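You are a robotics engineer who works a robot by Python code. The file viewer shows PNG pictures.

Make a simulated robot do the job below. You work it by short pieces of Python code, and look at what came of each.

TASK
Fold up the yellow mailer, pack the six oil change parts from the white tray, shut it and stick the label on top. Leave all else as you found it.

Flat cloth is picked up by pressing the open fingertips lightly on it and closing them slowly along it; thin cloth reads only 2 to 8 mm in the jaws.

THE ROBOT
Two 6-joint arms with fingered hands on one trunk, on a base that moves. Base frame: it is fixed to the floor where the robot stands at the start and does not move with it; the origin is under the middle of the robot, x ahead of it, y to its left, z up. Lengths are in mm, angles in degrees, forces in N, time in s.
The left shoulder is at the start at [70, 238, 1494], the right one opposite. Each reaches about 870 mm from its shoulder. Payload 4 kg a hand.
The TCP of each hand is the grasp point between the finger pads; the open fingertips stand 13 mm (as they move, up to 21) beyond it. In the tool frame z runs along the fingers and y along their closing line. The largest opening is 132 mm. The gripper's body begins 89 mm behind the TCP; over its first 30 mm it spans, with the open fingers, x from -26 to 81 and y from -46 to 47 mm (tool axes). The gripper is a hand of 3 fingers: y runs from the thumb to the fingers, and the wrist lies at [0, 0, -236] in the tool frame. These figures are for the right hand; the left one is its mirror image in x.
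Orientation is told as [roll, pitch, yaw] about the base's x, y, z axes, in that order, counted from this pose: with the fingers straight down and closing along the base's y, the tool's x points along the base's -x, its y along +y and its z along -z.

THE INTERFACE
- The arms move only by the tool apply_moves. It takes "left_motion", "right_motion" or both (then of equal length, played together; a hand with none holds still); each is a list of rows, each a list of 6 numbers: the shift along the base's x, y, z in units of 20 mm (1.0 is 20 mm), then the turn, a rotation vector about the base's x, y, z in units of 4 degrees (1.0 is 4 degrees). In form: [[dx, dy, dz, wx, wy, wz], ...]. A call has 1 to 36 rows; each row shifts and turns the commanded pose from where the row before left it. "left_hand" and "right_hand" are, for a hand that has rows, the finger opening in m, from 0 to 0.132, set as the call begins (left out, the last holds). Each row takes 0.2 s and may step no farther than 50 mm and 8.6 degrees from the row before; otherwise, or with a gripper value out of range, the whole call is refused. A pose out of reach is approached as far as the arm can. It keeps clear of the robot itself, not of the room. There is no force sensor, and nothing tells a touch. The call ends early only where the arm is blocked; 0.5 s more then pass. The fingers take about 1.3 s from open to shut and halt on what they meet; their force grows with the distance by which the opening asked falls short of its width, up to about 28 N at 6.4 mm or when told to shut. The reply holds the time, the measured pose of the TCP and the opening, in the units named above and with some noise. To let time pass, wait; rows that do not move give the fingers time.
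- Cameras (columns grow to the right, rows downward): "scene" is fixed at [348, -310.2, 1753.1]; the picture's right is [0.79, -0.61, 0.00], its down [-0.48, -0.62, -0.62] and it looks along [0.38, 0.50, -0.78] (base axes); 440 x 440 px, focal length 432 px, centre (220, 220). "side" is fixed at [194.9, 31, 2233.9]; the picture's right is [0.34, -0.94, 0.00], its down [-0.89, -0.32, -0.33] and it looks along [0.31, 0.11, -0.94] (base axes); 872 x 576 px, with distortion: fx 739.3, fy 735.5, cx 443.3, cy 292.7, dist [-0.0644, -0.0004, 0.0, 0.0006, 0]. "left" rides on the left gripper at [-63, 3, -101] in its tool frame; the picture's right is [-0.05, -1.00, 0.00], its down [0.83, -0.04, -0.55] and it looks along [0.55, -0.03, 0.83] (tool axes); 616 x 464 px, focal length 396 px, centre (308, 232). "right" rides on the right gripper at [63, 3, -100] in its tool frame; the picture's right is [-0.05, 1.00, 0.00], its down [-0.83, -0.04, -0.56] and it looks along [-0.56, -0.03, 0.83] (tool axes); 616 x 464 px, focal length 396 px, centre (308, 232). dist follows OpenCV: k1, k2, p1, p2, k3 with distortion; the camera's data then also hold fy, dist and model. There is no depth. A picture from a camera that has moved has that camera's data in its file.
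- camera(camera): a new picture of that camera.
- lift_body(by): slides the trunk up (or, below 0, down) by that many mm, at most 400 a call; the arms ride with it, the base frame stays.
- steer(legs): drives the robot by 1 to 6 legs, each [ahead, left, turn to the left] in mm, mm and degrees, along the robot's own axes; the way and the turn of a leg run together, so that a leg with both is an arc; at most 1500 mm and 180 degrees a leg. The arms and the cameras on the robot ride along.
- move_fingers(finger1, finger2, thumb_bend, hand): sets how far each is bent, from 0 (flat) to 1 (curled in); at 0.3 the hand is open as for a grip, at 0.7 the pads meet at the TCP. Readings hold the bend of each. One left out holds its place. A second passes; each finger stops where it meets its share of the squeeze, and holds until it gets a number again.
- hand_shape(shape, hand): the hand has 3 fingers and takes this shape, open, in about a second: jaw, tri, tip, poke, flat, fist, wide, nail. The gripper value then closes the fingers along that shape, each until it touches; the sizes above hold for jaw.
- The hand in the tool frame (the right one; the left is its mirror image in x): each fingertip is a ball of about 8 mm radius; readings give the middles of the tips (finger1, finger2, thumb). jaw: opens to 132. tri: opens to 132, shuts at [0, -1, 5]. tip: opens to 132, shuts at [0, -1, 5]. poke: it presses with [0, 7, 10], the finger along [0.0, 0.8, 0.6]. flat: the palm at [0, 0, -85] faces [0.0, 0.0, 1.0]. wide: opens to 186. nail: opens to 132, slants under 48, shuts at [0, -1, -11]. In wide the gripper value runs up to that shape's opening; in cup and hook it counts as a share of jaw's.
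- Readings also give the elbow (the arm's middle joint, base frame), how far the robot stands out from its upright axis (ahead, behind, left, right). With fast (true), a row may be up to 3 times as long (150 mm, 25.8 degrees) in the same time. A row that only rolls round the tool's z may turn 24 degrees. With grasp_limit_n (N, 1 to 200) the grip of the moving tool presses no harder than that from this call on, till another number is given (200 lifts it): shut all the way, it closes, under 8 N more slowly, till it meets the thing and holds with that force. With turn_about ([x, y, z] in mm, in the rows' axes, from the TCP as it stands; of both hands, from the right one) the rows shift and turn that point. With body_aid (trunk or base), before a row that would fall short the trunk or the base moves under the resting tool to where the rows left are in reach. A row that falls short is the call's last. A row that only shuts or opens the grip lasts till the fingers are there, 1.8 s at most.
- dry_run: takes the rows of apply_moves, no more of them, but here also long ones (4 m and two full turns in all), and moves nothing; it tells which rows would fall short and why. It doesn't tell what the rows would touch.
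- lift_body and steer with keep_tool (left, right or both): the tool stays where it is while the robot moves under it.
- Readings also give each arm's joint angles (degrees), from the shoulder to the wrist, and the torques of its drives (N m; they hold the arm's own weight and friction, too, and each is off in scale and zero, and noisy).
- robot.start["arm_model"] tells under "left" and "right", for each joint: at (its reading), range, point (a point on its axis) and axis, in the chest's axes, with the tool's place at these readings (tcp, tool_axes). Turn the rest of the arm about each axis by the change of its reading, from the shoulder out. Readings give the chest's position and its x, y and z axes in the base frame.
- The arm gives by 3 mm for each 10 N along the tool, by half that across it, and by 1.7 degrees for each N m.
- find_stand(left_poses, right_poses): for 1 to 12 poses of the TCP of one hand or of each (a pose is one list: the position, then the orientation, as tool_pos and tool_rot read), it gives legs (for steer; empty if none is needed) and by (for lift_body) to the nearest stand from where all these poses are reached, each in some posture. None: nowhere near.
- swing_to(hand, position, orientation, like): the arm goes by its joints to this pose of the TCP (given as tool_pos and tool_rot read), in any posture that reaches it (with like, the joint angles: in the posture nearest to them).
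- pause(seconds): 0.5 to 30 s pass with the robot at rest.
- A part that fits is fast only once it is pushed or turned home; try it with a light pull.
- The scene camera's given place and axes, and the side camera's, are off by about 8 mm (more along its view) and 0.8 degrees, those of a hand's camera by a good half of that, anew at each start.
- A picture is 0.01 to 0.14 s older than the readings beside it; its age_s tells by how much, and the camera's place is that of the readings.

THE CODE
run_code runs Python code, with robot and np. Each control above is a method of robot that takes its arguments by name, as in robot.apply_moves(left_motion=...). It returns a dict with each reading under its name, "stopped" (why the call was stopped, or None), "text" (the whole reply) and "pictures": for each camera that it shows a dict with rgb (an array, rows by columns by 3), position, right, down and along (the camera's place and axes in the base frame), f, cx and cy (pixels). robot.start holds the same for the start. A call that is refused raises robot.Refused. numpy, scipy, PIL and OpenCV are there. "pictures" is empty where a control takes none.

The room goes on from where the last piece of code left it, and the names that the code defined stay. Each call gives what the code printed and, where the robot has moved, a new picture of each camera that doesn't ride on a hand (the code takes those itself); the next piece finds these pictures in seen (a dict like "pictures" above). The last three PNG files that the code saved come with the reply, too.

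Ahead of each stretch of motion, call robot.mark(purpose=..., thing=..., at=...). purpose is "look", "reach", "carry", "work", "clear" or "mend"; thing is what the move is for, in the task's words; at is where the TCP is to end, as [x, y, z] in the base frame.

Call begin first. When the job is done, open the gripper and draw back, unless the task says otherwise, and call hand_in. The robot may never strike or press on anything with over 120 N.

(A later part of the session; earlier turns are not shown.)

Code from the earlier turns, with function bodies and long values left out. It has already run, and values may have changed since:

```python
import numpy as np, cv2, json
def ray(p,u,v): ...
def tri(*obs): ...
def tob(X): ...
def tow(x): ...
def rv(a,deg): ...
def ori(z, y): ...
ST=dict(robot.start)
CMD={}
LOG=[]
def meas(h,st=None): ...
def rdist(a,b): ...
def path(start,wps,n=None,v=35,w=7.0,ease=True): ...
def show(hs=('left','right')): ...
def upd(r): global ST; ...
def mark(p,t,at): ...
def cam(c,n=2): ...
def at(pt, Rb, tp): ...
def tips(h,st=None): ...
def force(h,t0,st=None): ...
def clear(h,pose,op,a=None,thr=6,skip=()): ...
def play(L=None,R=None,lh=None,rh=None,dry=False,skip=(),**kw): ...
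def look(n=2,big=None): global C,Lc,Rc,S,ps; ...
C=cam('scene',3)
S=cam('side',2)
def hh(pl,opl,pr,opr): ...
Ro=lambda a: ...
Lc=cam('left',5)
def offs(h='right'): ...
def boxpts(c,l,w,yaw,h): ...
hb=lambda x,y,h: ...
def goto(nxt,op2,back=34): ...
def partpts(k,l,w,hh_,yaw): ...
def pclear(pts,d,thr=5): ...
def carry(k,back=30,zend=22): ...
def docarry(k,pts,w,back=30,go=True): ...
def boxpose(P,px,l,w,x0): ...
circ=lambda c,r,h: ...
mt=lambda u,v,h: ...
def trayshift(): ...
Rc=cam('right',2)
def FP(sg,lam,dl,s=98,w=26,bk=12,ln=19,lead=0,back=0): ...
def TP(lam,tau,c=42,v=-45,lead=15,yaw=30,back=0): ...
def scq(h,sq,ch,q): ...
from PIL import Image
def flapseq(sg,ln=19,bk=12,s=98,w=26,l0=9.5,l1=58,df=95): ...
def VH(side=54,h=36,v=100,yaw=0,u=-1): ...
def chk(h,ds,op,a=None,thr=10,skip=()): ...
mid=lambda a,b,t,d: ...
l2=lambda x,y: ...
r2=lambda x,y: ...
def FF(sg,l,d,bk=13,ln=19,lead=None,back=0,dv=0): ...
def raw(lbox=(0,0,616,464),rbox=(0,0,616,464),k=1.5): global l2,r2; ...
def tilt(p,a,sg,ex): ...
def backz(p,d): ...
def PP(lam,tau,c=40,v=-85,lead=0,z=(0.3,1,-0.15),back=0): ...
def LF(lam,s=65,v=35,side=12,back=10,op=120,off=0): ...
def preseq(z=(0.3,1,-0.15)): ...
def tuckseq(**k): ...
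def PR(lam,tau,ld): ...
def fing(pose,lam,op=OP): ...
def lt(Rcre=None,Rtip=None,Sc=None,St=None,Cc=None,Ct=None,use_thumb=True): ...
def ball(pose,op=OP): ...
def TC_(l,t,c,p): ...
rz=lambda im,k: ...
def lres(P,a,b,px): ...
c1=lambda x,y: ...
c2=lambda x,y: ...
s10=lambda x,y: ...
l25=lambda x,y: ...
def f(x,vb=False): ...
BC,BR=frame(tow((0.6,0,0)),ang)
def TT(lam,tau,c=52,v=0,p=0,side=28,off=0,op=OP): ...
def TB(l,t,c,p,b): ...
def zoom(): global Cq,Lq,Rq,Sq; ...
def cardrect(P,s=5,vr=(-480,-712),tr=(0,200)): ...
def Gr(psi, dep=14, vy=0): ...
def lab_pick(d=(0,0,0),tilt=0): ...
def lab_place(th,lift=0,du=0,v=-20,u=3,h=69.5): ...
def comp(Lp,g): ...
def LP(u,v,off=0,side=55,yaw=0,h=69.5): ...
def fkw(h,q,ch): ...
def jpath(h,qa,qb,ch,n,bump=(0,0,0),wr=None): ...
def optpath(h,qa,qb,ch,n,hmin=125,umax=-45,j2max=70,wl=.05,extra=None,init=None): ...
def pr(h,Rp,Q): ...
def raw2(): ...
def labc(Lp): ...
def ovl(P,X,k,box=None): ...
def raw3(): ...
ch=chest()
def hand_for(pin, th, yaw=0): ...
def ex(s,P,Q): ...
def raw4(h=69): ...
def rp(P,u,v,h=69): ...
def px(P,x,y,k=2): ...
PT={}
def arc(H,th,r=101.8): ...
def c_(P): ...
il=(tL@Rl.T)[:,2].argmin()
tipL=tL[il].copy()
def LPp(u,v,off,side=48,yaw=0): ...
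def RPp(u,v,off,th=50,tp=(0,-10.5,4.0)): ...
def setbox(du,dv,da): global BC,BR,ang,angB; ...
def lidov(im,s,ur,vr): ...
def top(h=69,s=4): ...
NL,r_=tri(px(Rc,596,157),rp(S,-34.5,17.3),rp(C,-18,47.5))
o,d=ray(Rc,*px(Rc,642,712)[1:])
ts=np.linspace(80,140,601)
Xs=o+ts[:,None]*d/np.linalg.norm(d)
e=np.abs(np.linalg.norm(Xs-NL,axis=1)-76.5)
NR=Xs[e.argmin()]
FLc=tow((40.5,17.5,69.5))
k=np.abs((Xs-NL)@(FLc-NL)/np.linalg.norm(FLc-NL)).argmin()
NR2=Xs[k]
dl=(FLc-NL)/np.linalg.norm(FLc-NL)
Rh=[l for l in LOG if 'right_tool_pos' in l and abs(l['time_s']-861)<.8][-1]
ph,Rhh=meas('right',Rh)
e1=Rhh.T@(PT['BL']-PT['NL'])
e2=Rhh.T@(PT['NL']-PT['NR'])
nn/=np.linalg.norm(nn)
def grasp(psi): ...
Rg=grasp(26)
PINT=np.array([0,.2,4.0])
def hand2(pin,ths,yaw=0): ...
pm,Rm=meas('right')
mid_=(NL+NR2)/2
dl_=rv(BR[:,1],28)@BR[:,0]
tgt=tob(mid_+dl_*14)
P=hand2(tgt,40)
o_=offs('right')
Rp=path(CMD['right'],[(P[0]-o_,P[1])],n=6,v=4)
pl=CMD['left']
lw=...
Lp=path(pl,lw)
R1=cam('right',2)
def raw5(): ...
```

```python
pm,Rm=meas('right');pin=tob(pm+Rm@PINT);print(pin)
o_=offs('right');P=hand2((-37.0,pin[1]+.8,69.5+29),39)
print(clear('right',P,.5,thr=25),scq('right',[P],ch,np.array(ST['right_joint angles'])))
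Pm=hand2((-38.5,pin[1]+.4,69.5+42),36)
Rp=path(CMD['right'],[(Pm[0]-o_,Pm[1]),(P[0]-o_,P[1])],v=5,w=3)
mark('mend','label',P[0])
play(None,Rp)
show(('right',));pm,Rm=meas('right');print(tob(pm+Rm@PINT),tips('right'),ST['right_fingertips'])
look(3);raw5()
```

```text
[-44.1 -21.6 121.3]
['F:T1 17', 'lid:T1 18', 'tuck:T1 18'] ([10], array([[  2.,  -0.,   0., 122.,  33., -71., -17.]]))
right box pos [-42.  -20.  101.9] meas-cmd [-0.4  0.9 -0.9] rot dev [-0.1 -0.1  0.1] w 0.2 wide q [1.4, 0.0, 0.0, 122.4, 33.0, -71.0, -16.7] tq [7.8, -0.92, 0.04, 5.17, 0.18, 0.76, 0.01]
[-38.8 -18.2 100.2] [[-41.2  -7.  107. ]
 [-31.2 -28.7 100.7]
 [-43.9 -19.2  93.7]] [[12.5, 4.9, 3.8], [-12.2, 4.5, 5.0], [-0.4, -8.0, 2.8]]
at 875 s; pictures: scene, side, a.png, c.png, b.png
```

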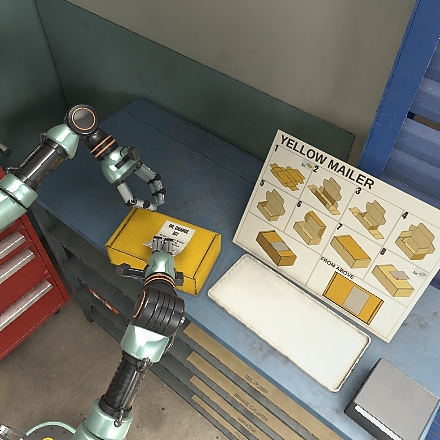

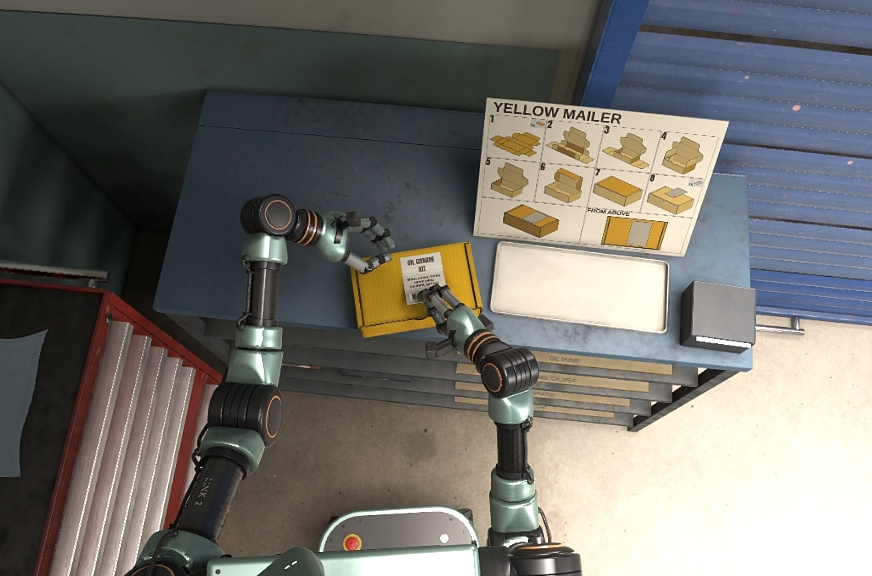

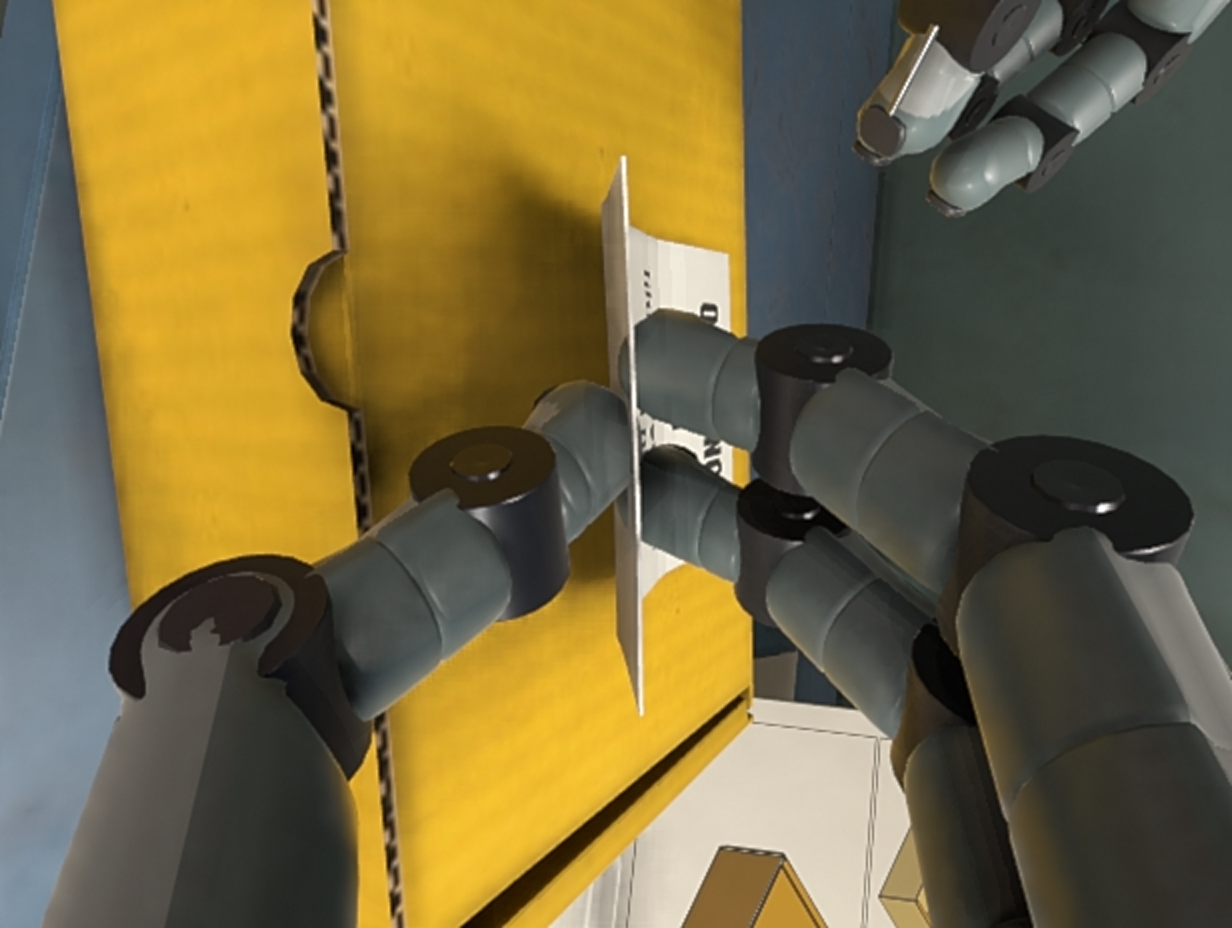

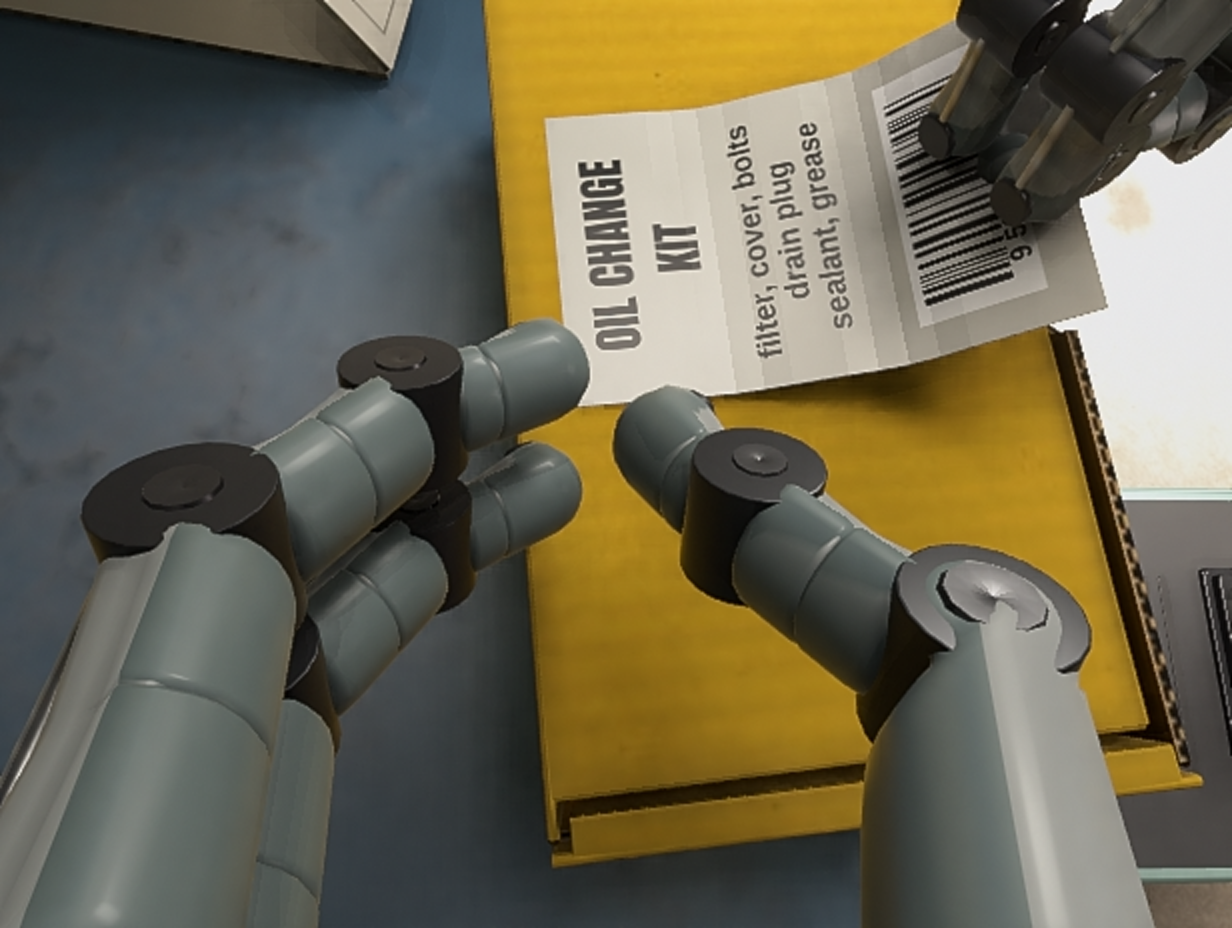

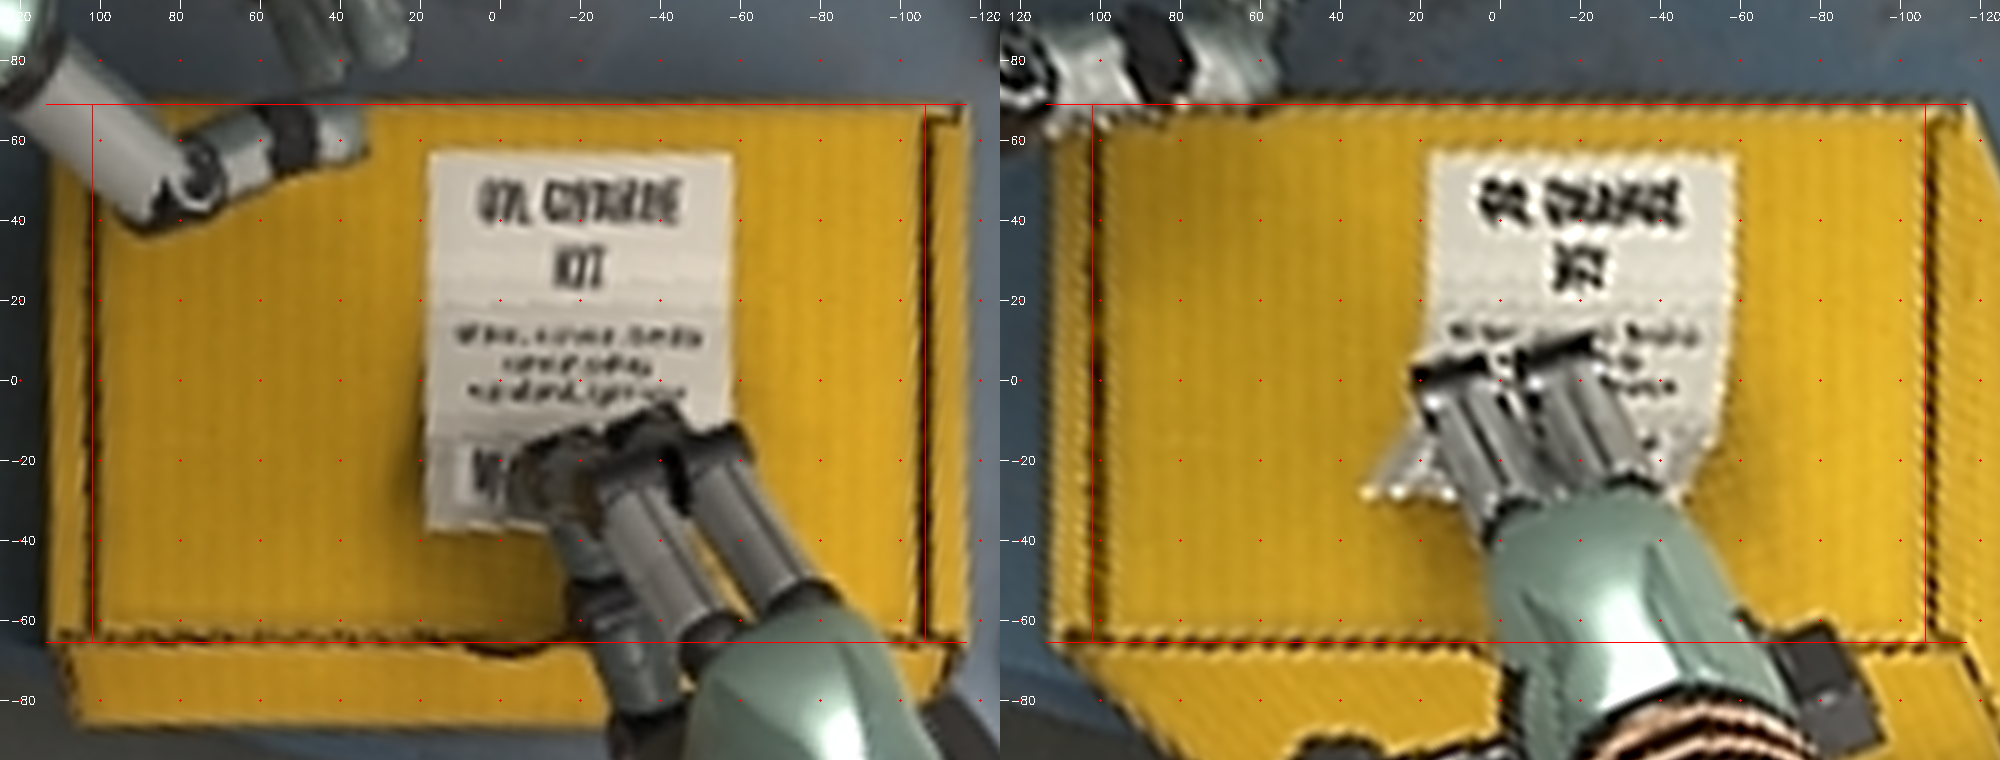

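```python
def LPp(u,v,off,side=48,yaw=-8):
    R=rv((0,0,1),yaw)@ori((0,-np.sin(np.radians(side)),-np.cos(np.radians(side))),(1,0,0));return at((u,v,70+8+off),R,tipL)
p0=CMD['right'];P=(p0[0]+BR@np.array([2.2,-1.2,-2.0]),p0[1])
Lp=path(CMD['left'],[(*LPp(44,-2,20),20),(*LPp(41,-16,6),10)])
Rp=path(p0,[P],n=4)
print(scq('left',Lp+[LPp(41,-16,-8)],ch,np.array(ST['left_joint angles']))[0],[hh(p,4,P,.5)[0] for p in Lp])
mark('work','label',LPp(41,-16,-3)[0])
play(Lp,Rp);tl0=list(ST['left_joint torques']);print(tips('left')[il],offs('left'))
o_=offs('left');P=LPp(41,-16,-8);P=(P[0]-o_,P[1])
play(path(CMD['left'],[P],v=4),None)
print(tips('left')[il],offs('left'),force('left',tl0),ST['left_fingertips'])
look(3);raw5()
```

```text
[7, 4, 2, 1, 1, 0, 1] [72, 59, 46, 39, 34, 31]
[ 39.9 -15.3  84.8] [-1.8  1.1  0.3]
[ 41.2 -17.3  77.5] [ 1.5 -0.4  5.9] [ 2.   0.  12.8] [[-12.6, 10.6, 5.1], [12.3, 7.8, 2.9], [-0.1, -10.9, 4.2]]
at 878 s; pictures: scene, side, a.png, c.png, b.png
```

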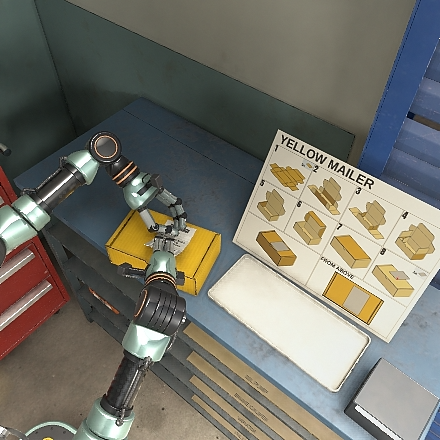

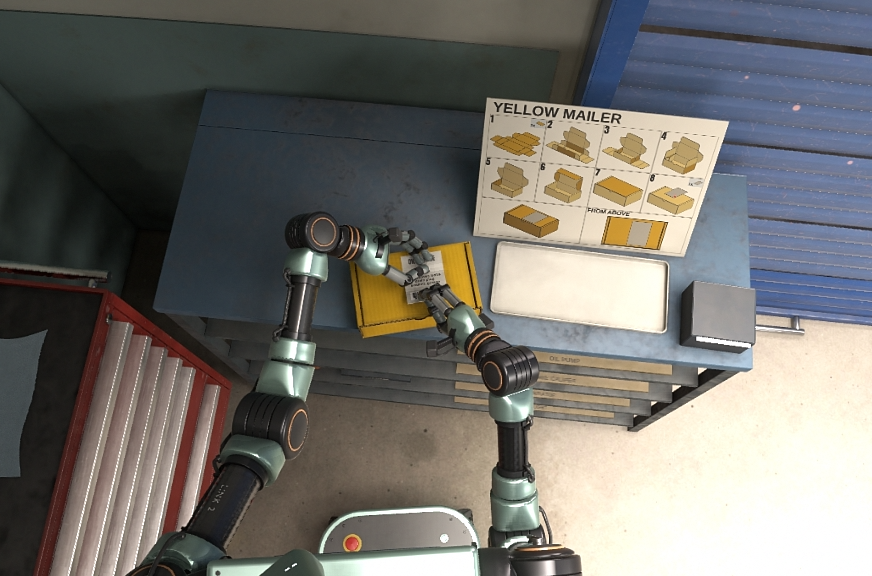

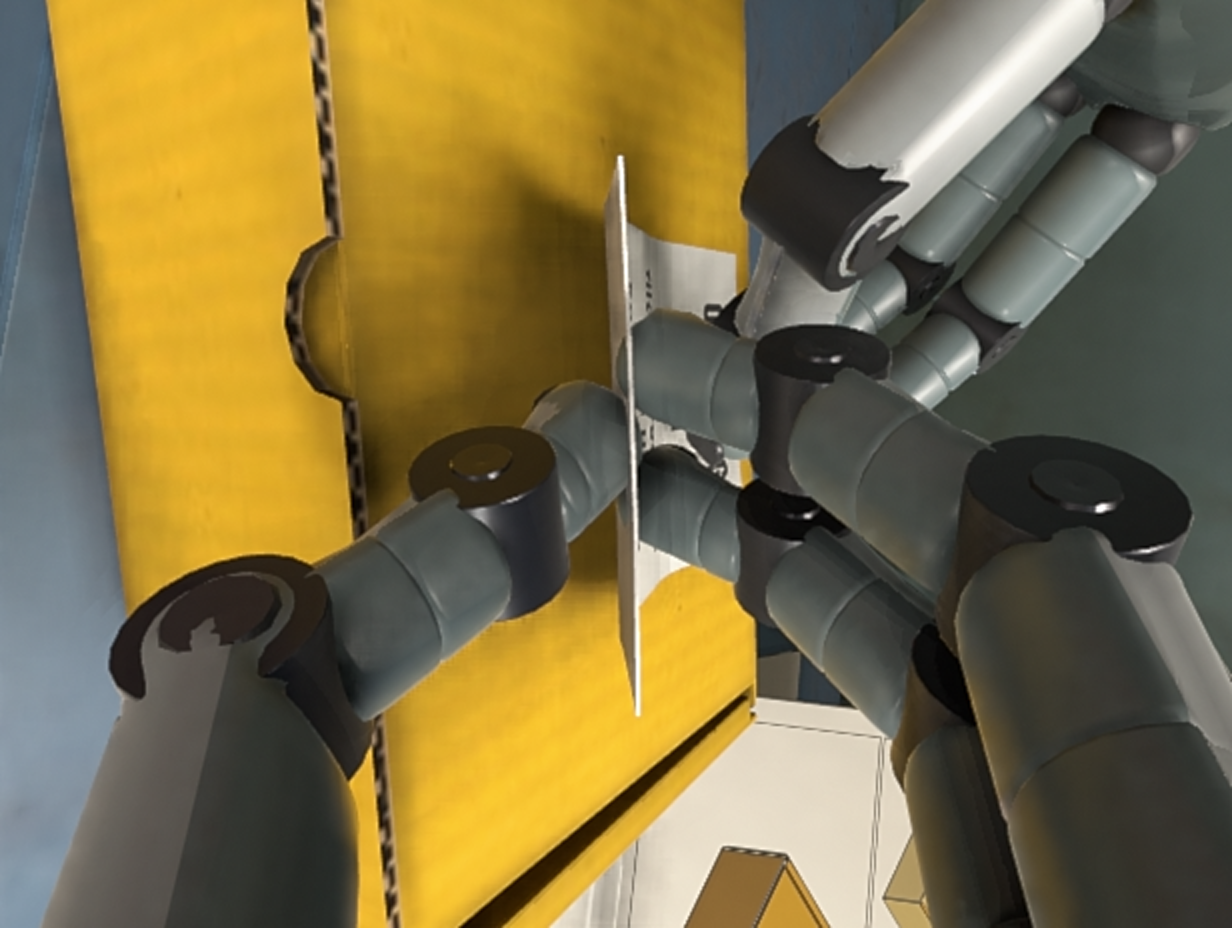

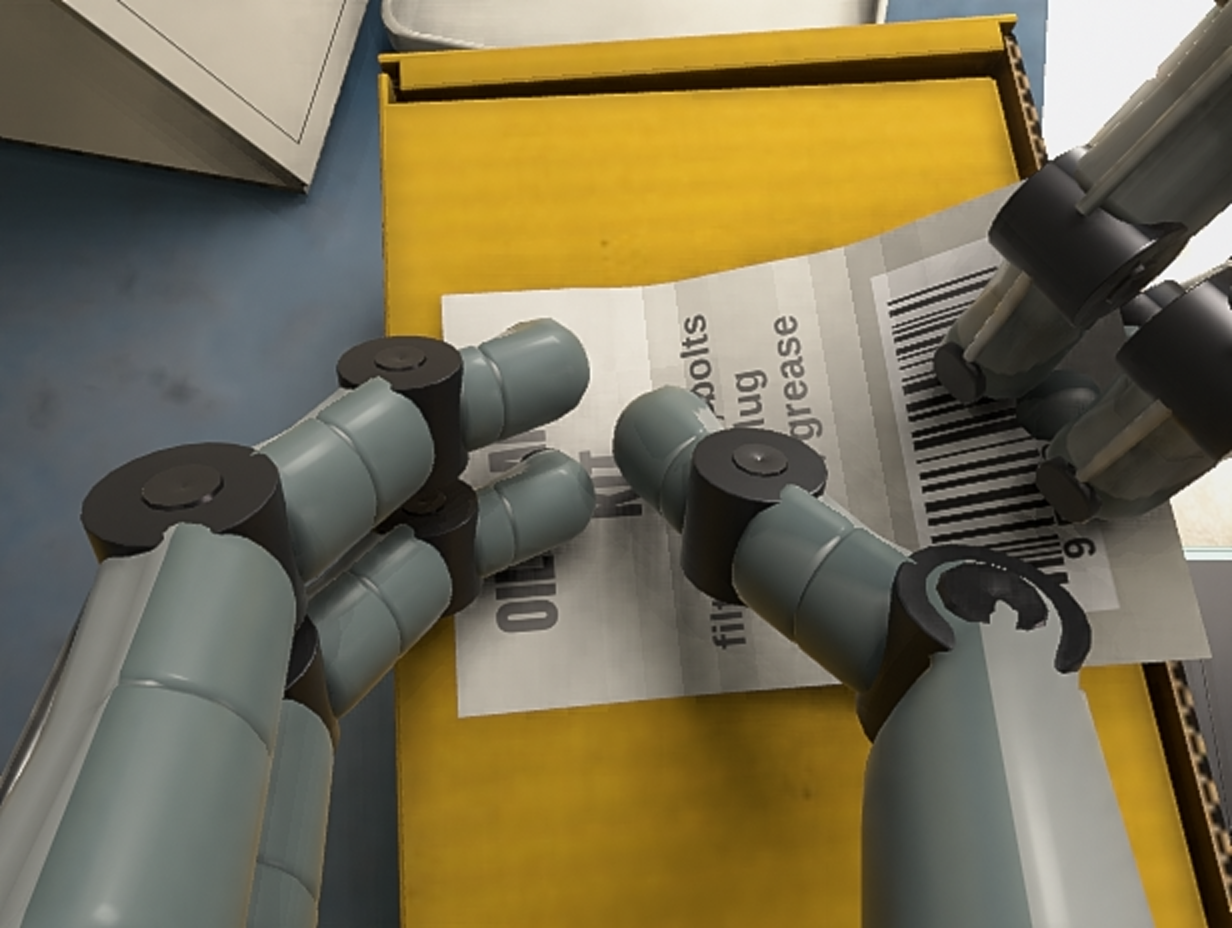

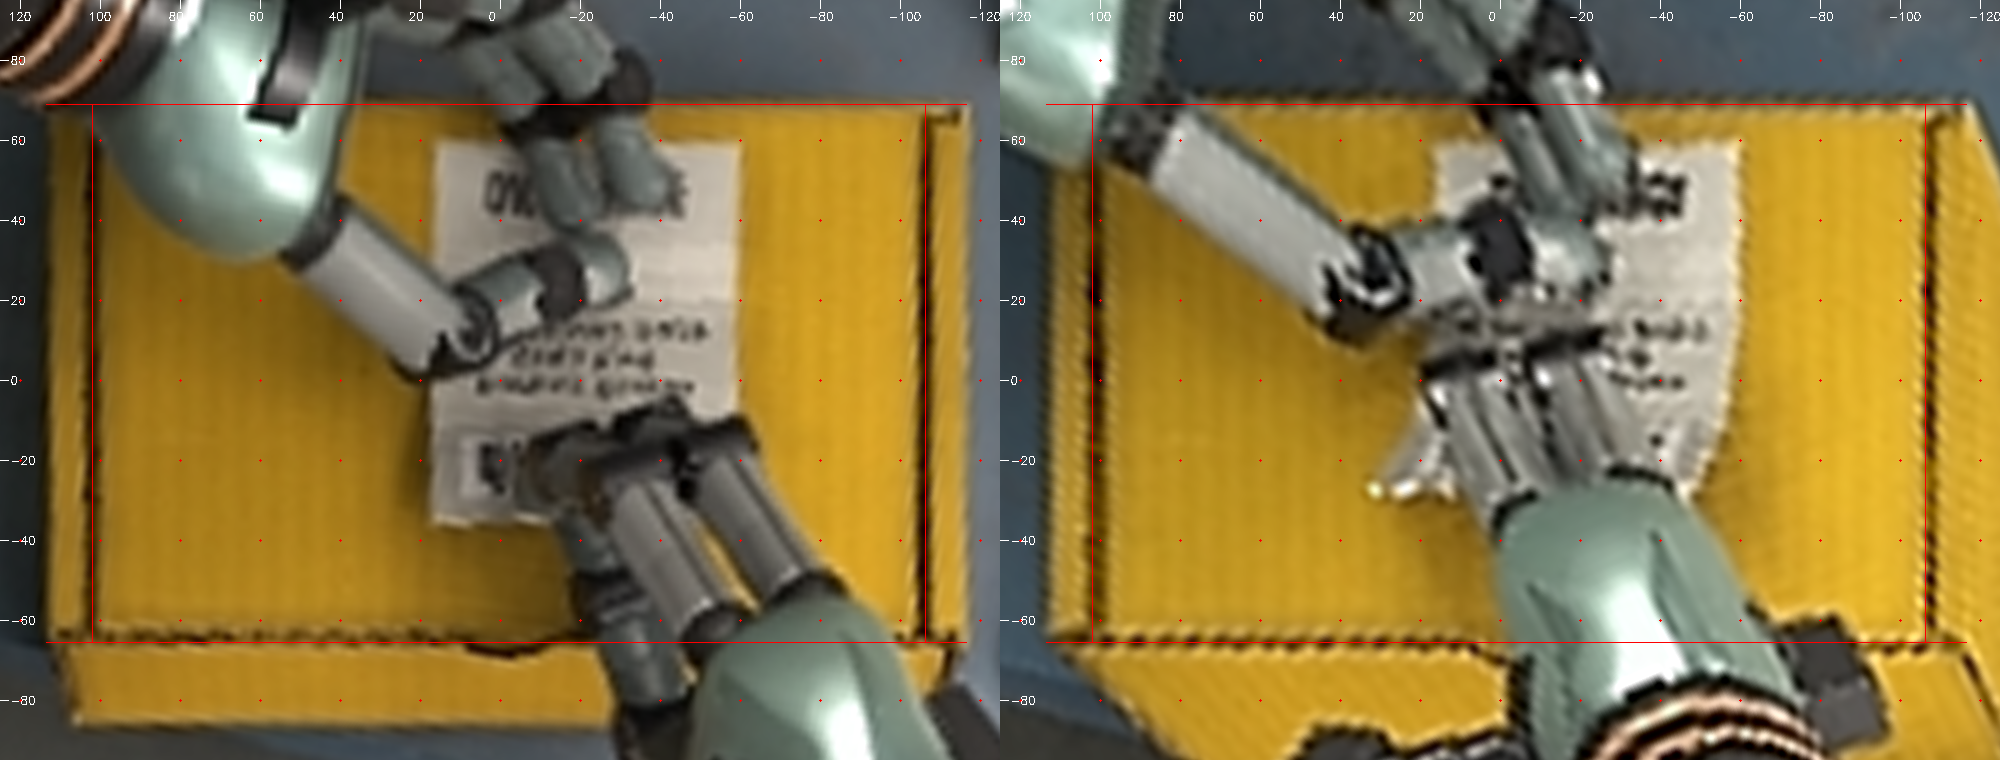

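```python
p0=CMD['right'];o_=offs('right');P=(p0[0]+[0,0,2.],p0[1]);Pm=(P[0]+o_,P[1])
print(clear('right',(p0[0]+o_,p0[1]),17,thr=20),hh(meas('left'),4,Pm,17))
assert hh(meas('left'),4,Pm,17)[0]>10
mark('clear','label',P[0])
tr0=list(ST['right_joint torques'])
play(None,[P,P,P],rh=17)
show(('right',));print(tips('right'),ST['right_fingertips'],force('left',tl0))
look(3);raw5()
```

```text
['F:T2 8', 'lid:Ttip 4', 'tuck:T2 8'] (19, 'T1', 'Atip')
right box pos [-38.2 -20.2 101.3] meas-cmd [ 1.2  1.9 -1.5] rot dev [-0.1 -0.1  0.1] w 19.5 wide q [2.2, 0.2, 0.0, 121.4, 33.2, -70.9, -16.6] tq [8.19, 0.41, -0.06, 5.27, 0.12, 0.91, 0.01]
[[-30.3  -6.5 114.9]
 [-21.5 -28.3 110.1]
 [-46.2 -18.8  81. ]] [[12.3, 15.9, 5.4], [-11.7, 16.1, 4.9], [-0.2, -21.5, 4.3]] [-0.4  1.2 14. ]
at 880 s; pictures: scene, side, a.png, c.png, b.png
```

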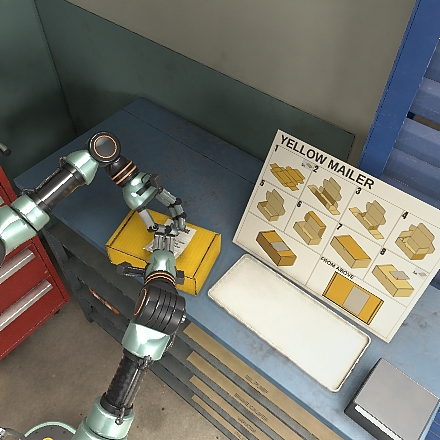

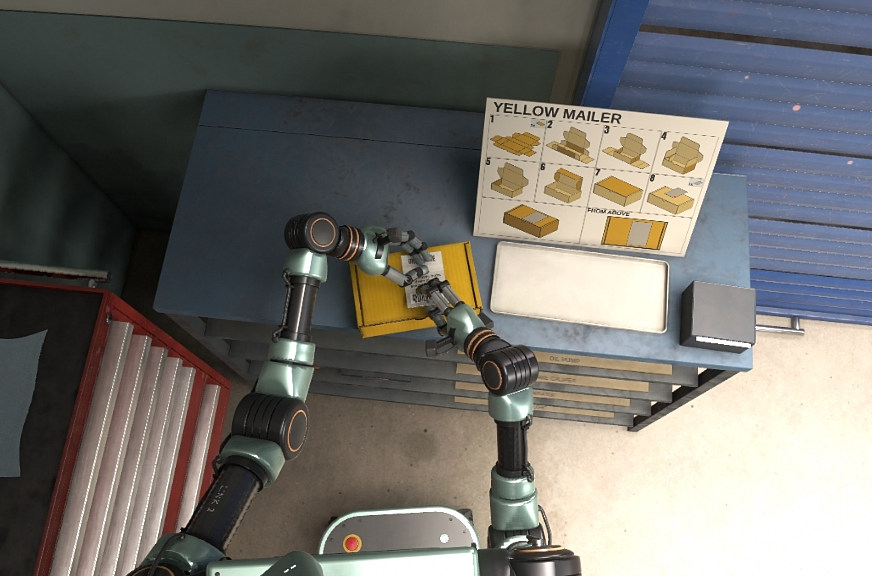

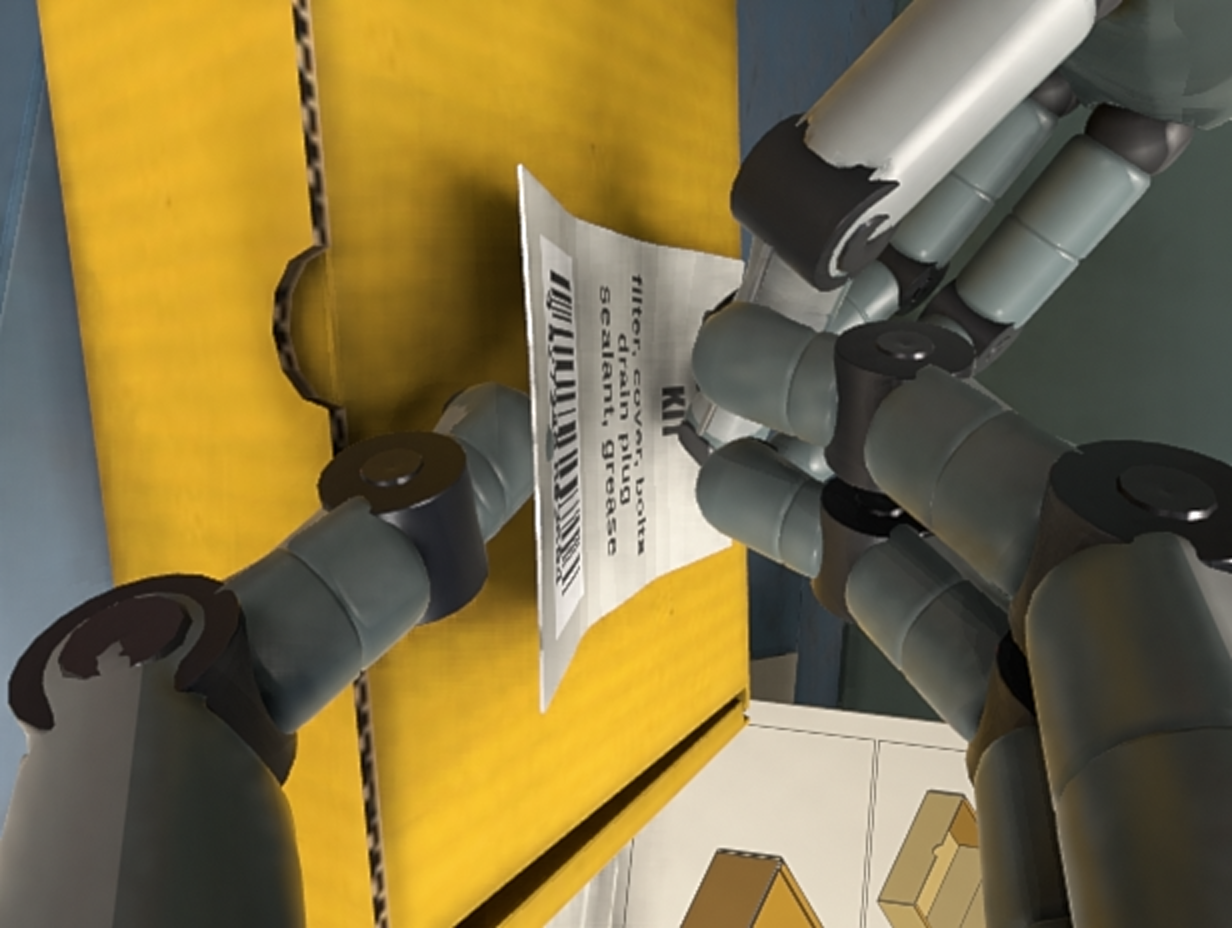

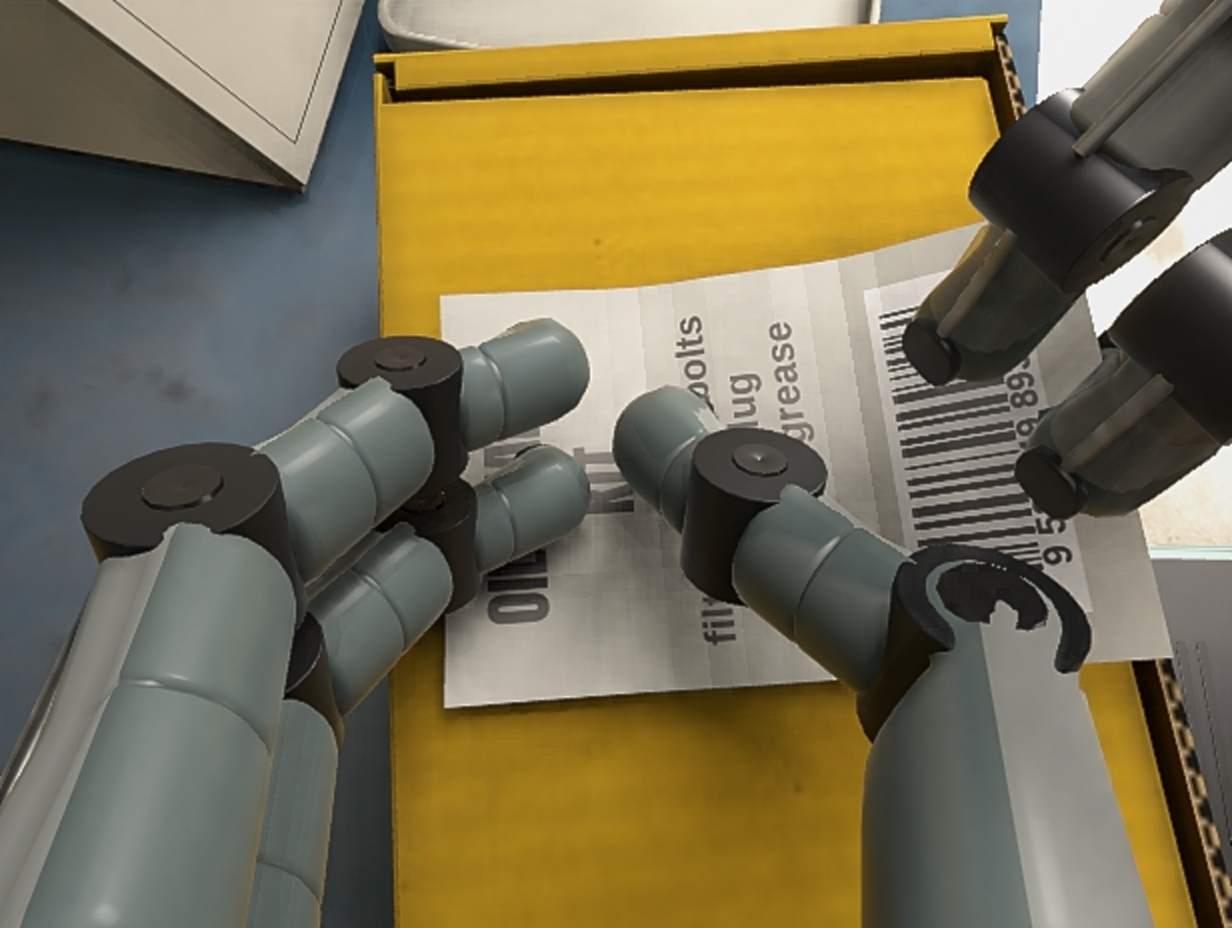

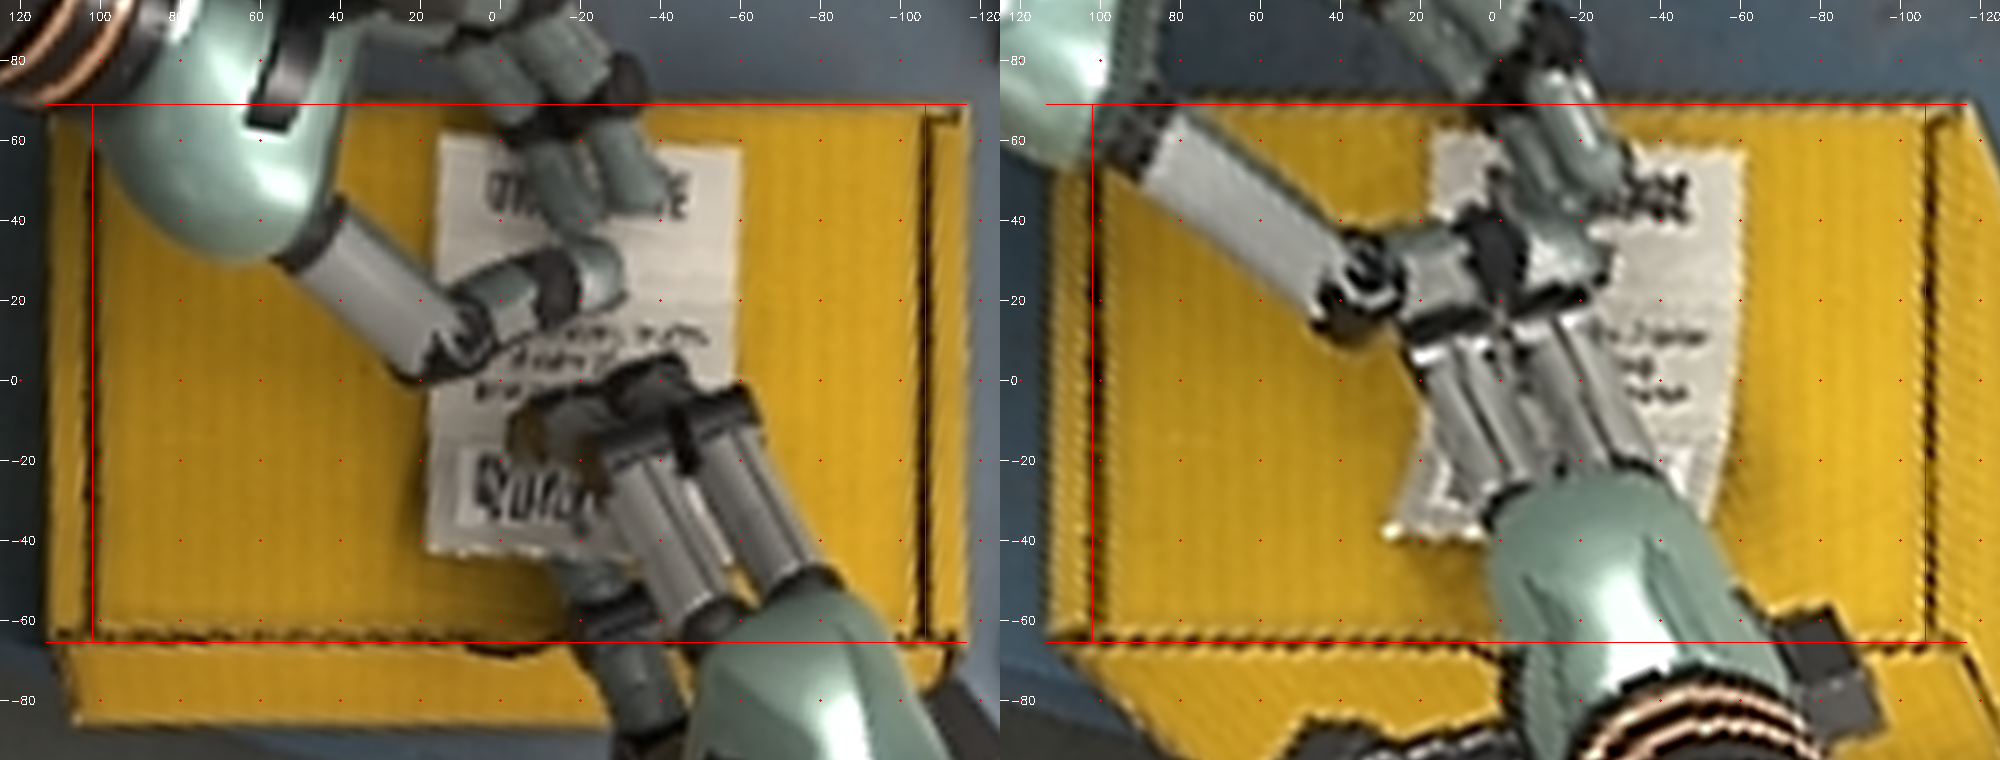

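```python
R6=cam('right',6);L6=cam('left',6)
Image.fromarray(rz(R6['rgb'][160:290,200:330],9)).save('a.png')
Image.fromarray(rz(L6['rgb'][130:350,420:616],5)).save('b.png')
Image.fromarray(np.hstack([rz(R1['rgb'][160:290,240:370],7),rz(R6['rgb'][60:190,240:370],7)])).save('c.png')
NL=tri(px(Rc,520,164),px(Lc,1171,658));print(tob(NL[0]),NL[1])
print(tob(tri(px(Lc,445,706),rp(S,61.5,15.5),rp(C,62.5,17))[0]),tob(tri(px(Lc,441,296),rp(S,58,-60.5),rp(C,57,-61.5))[0]))
print(force('right',tr0),ST['right_bend'])
```

```text
[-49.8  20.1  90. ] [np.float64(0.19367781845312992), np.float64(0.19367781845311166)]
[60.5 16.  71.6] [ 58.9 -60.5  66.1]
[ 0.3  2.1 -0.7] [0.65, 0.65, 0.63]
at 880 s; pictures: a.png, b.png, c.png
```

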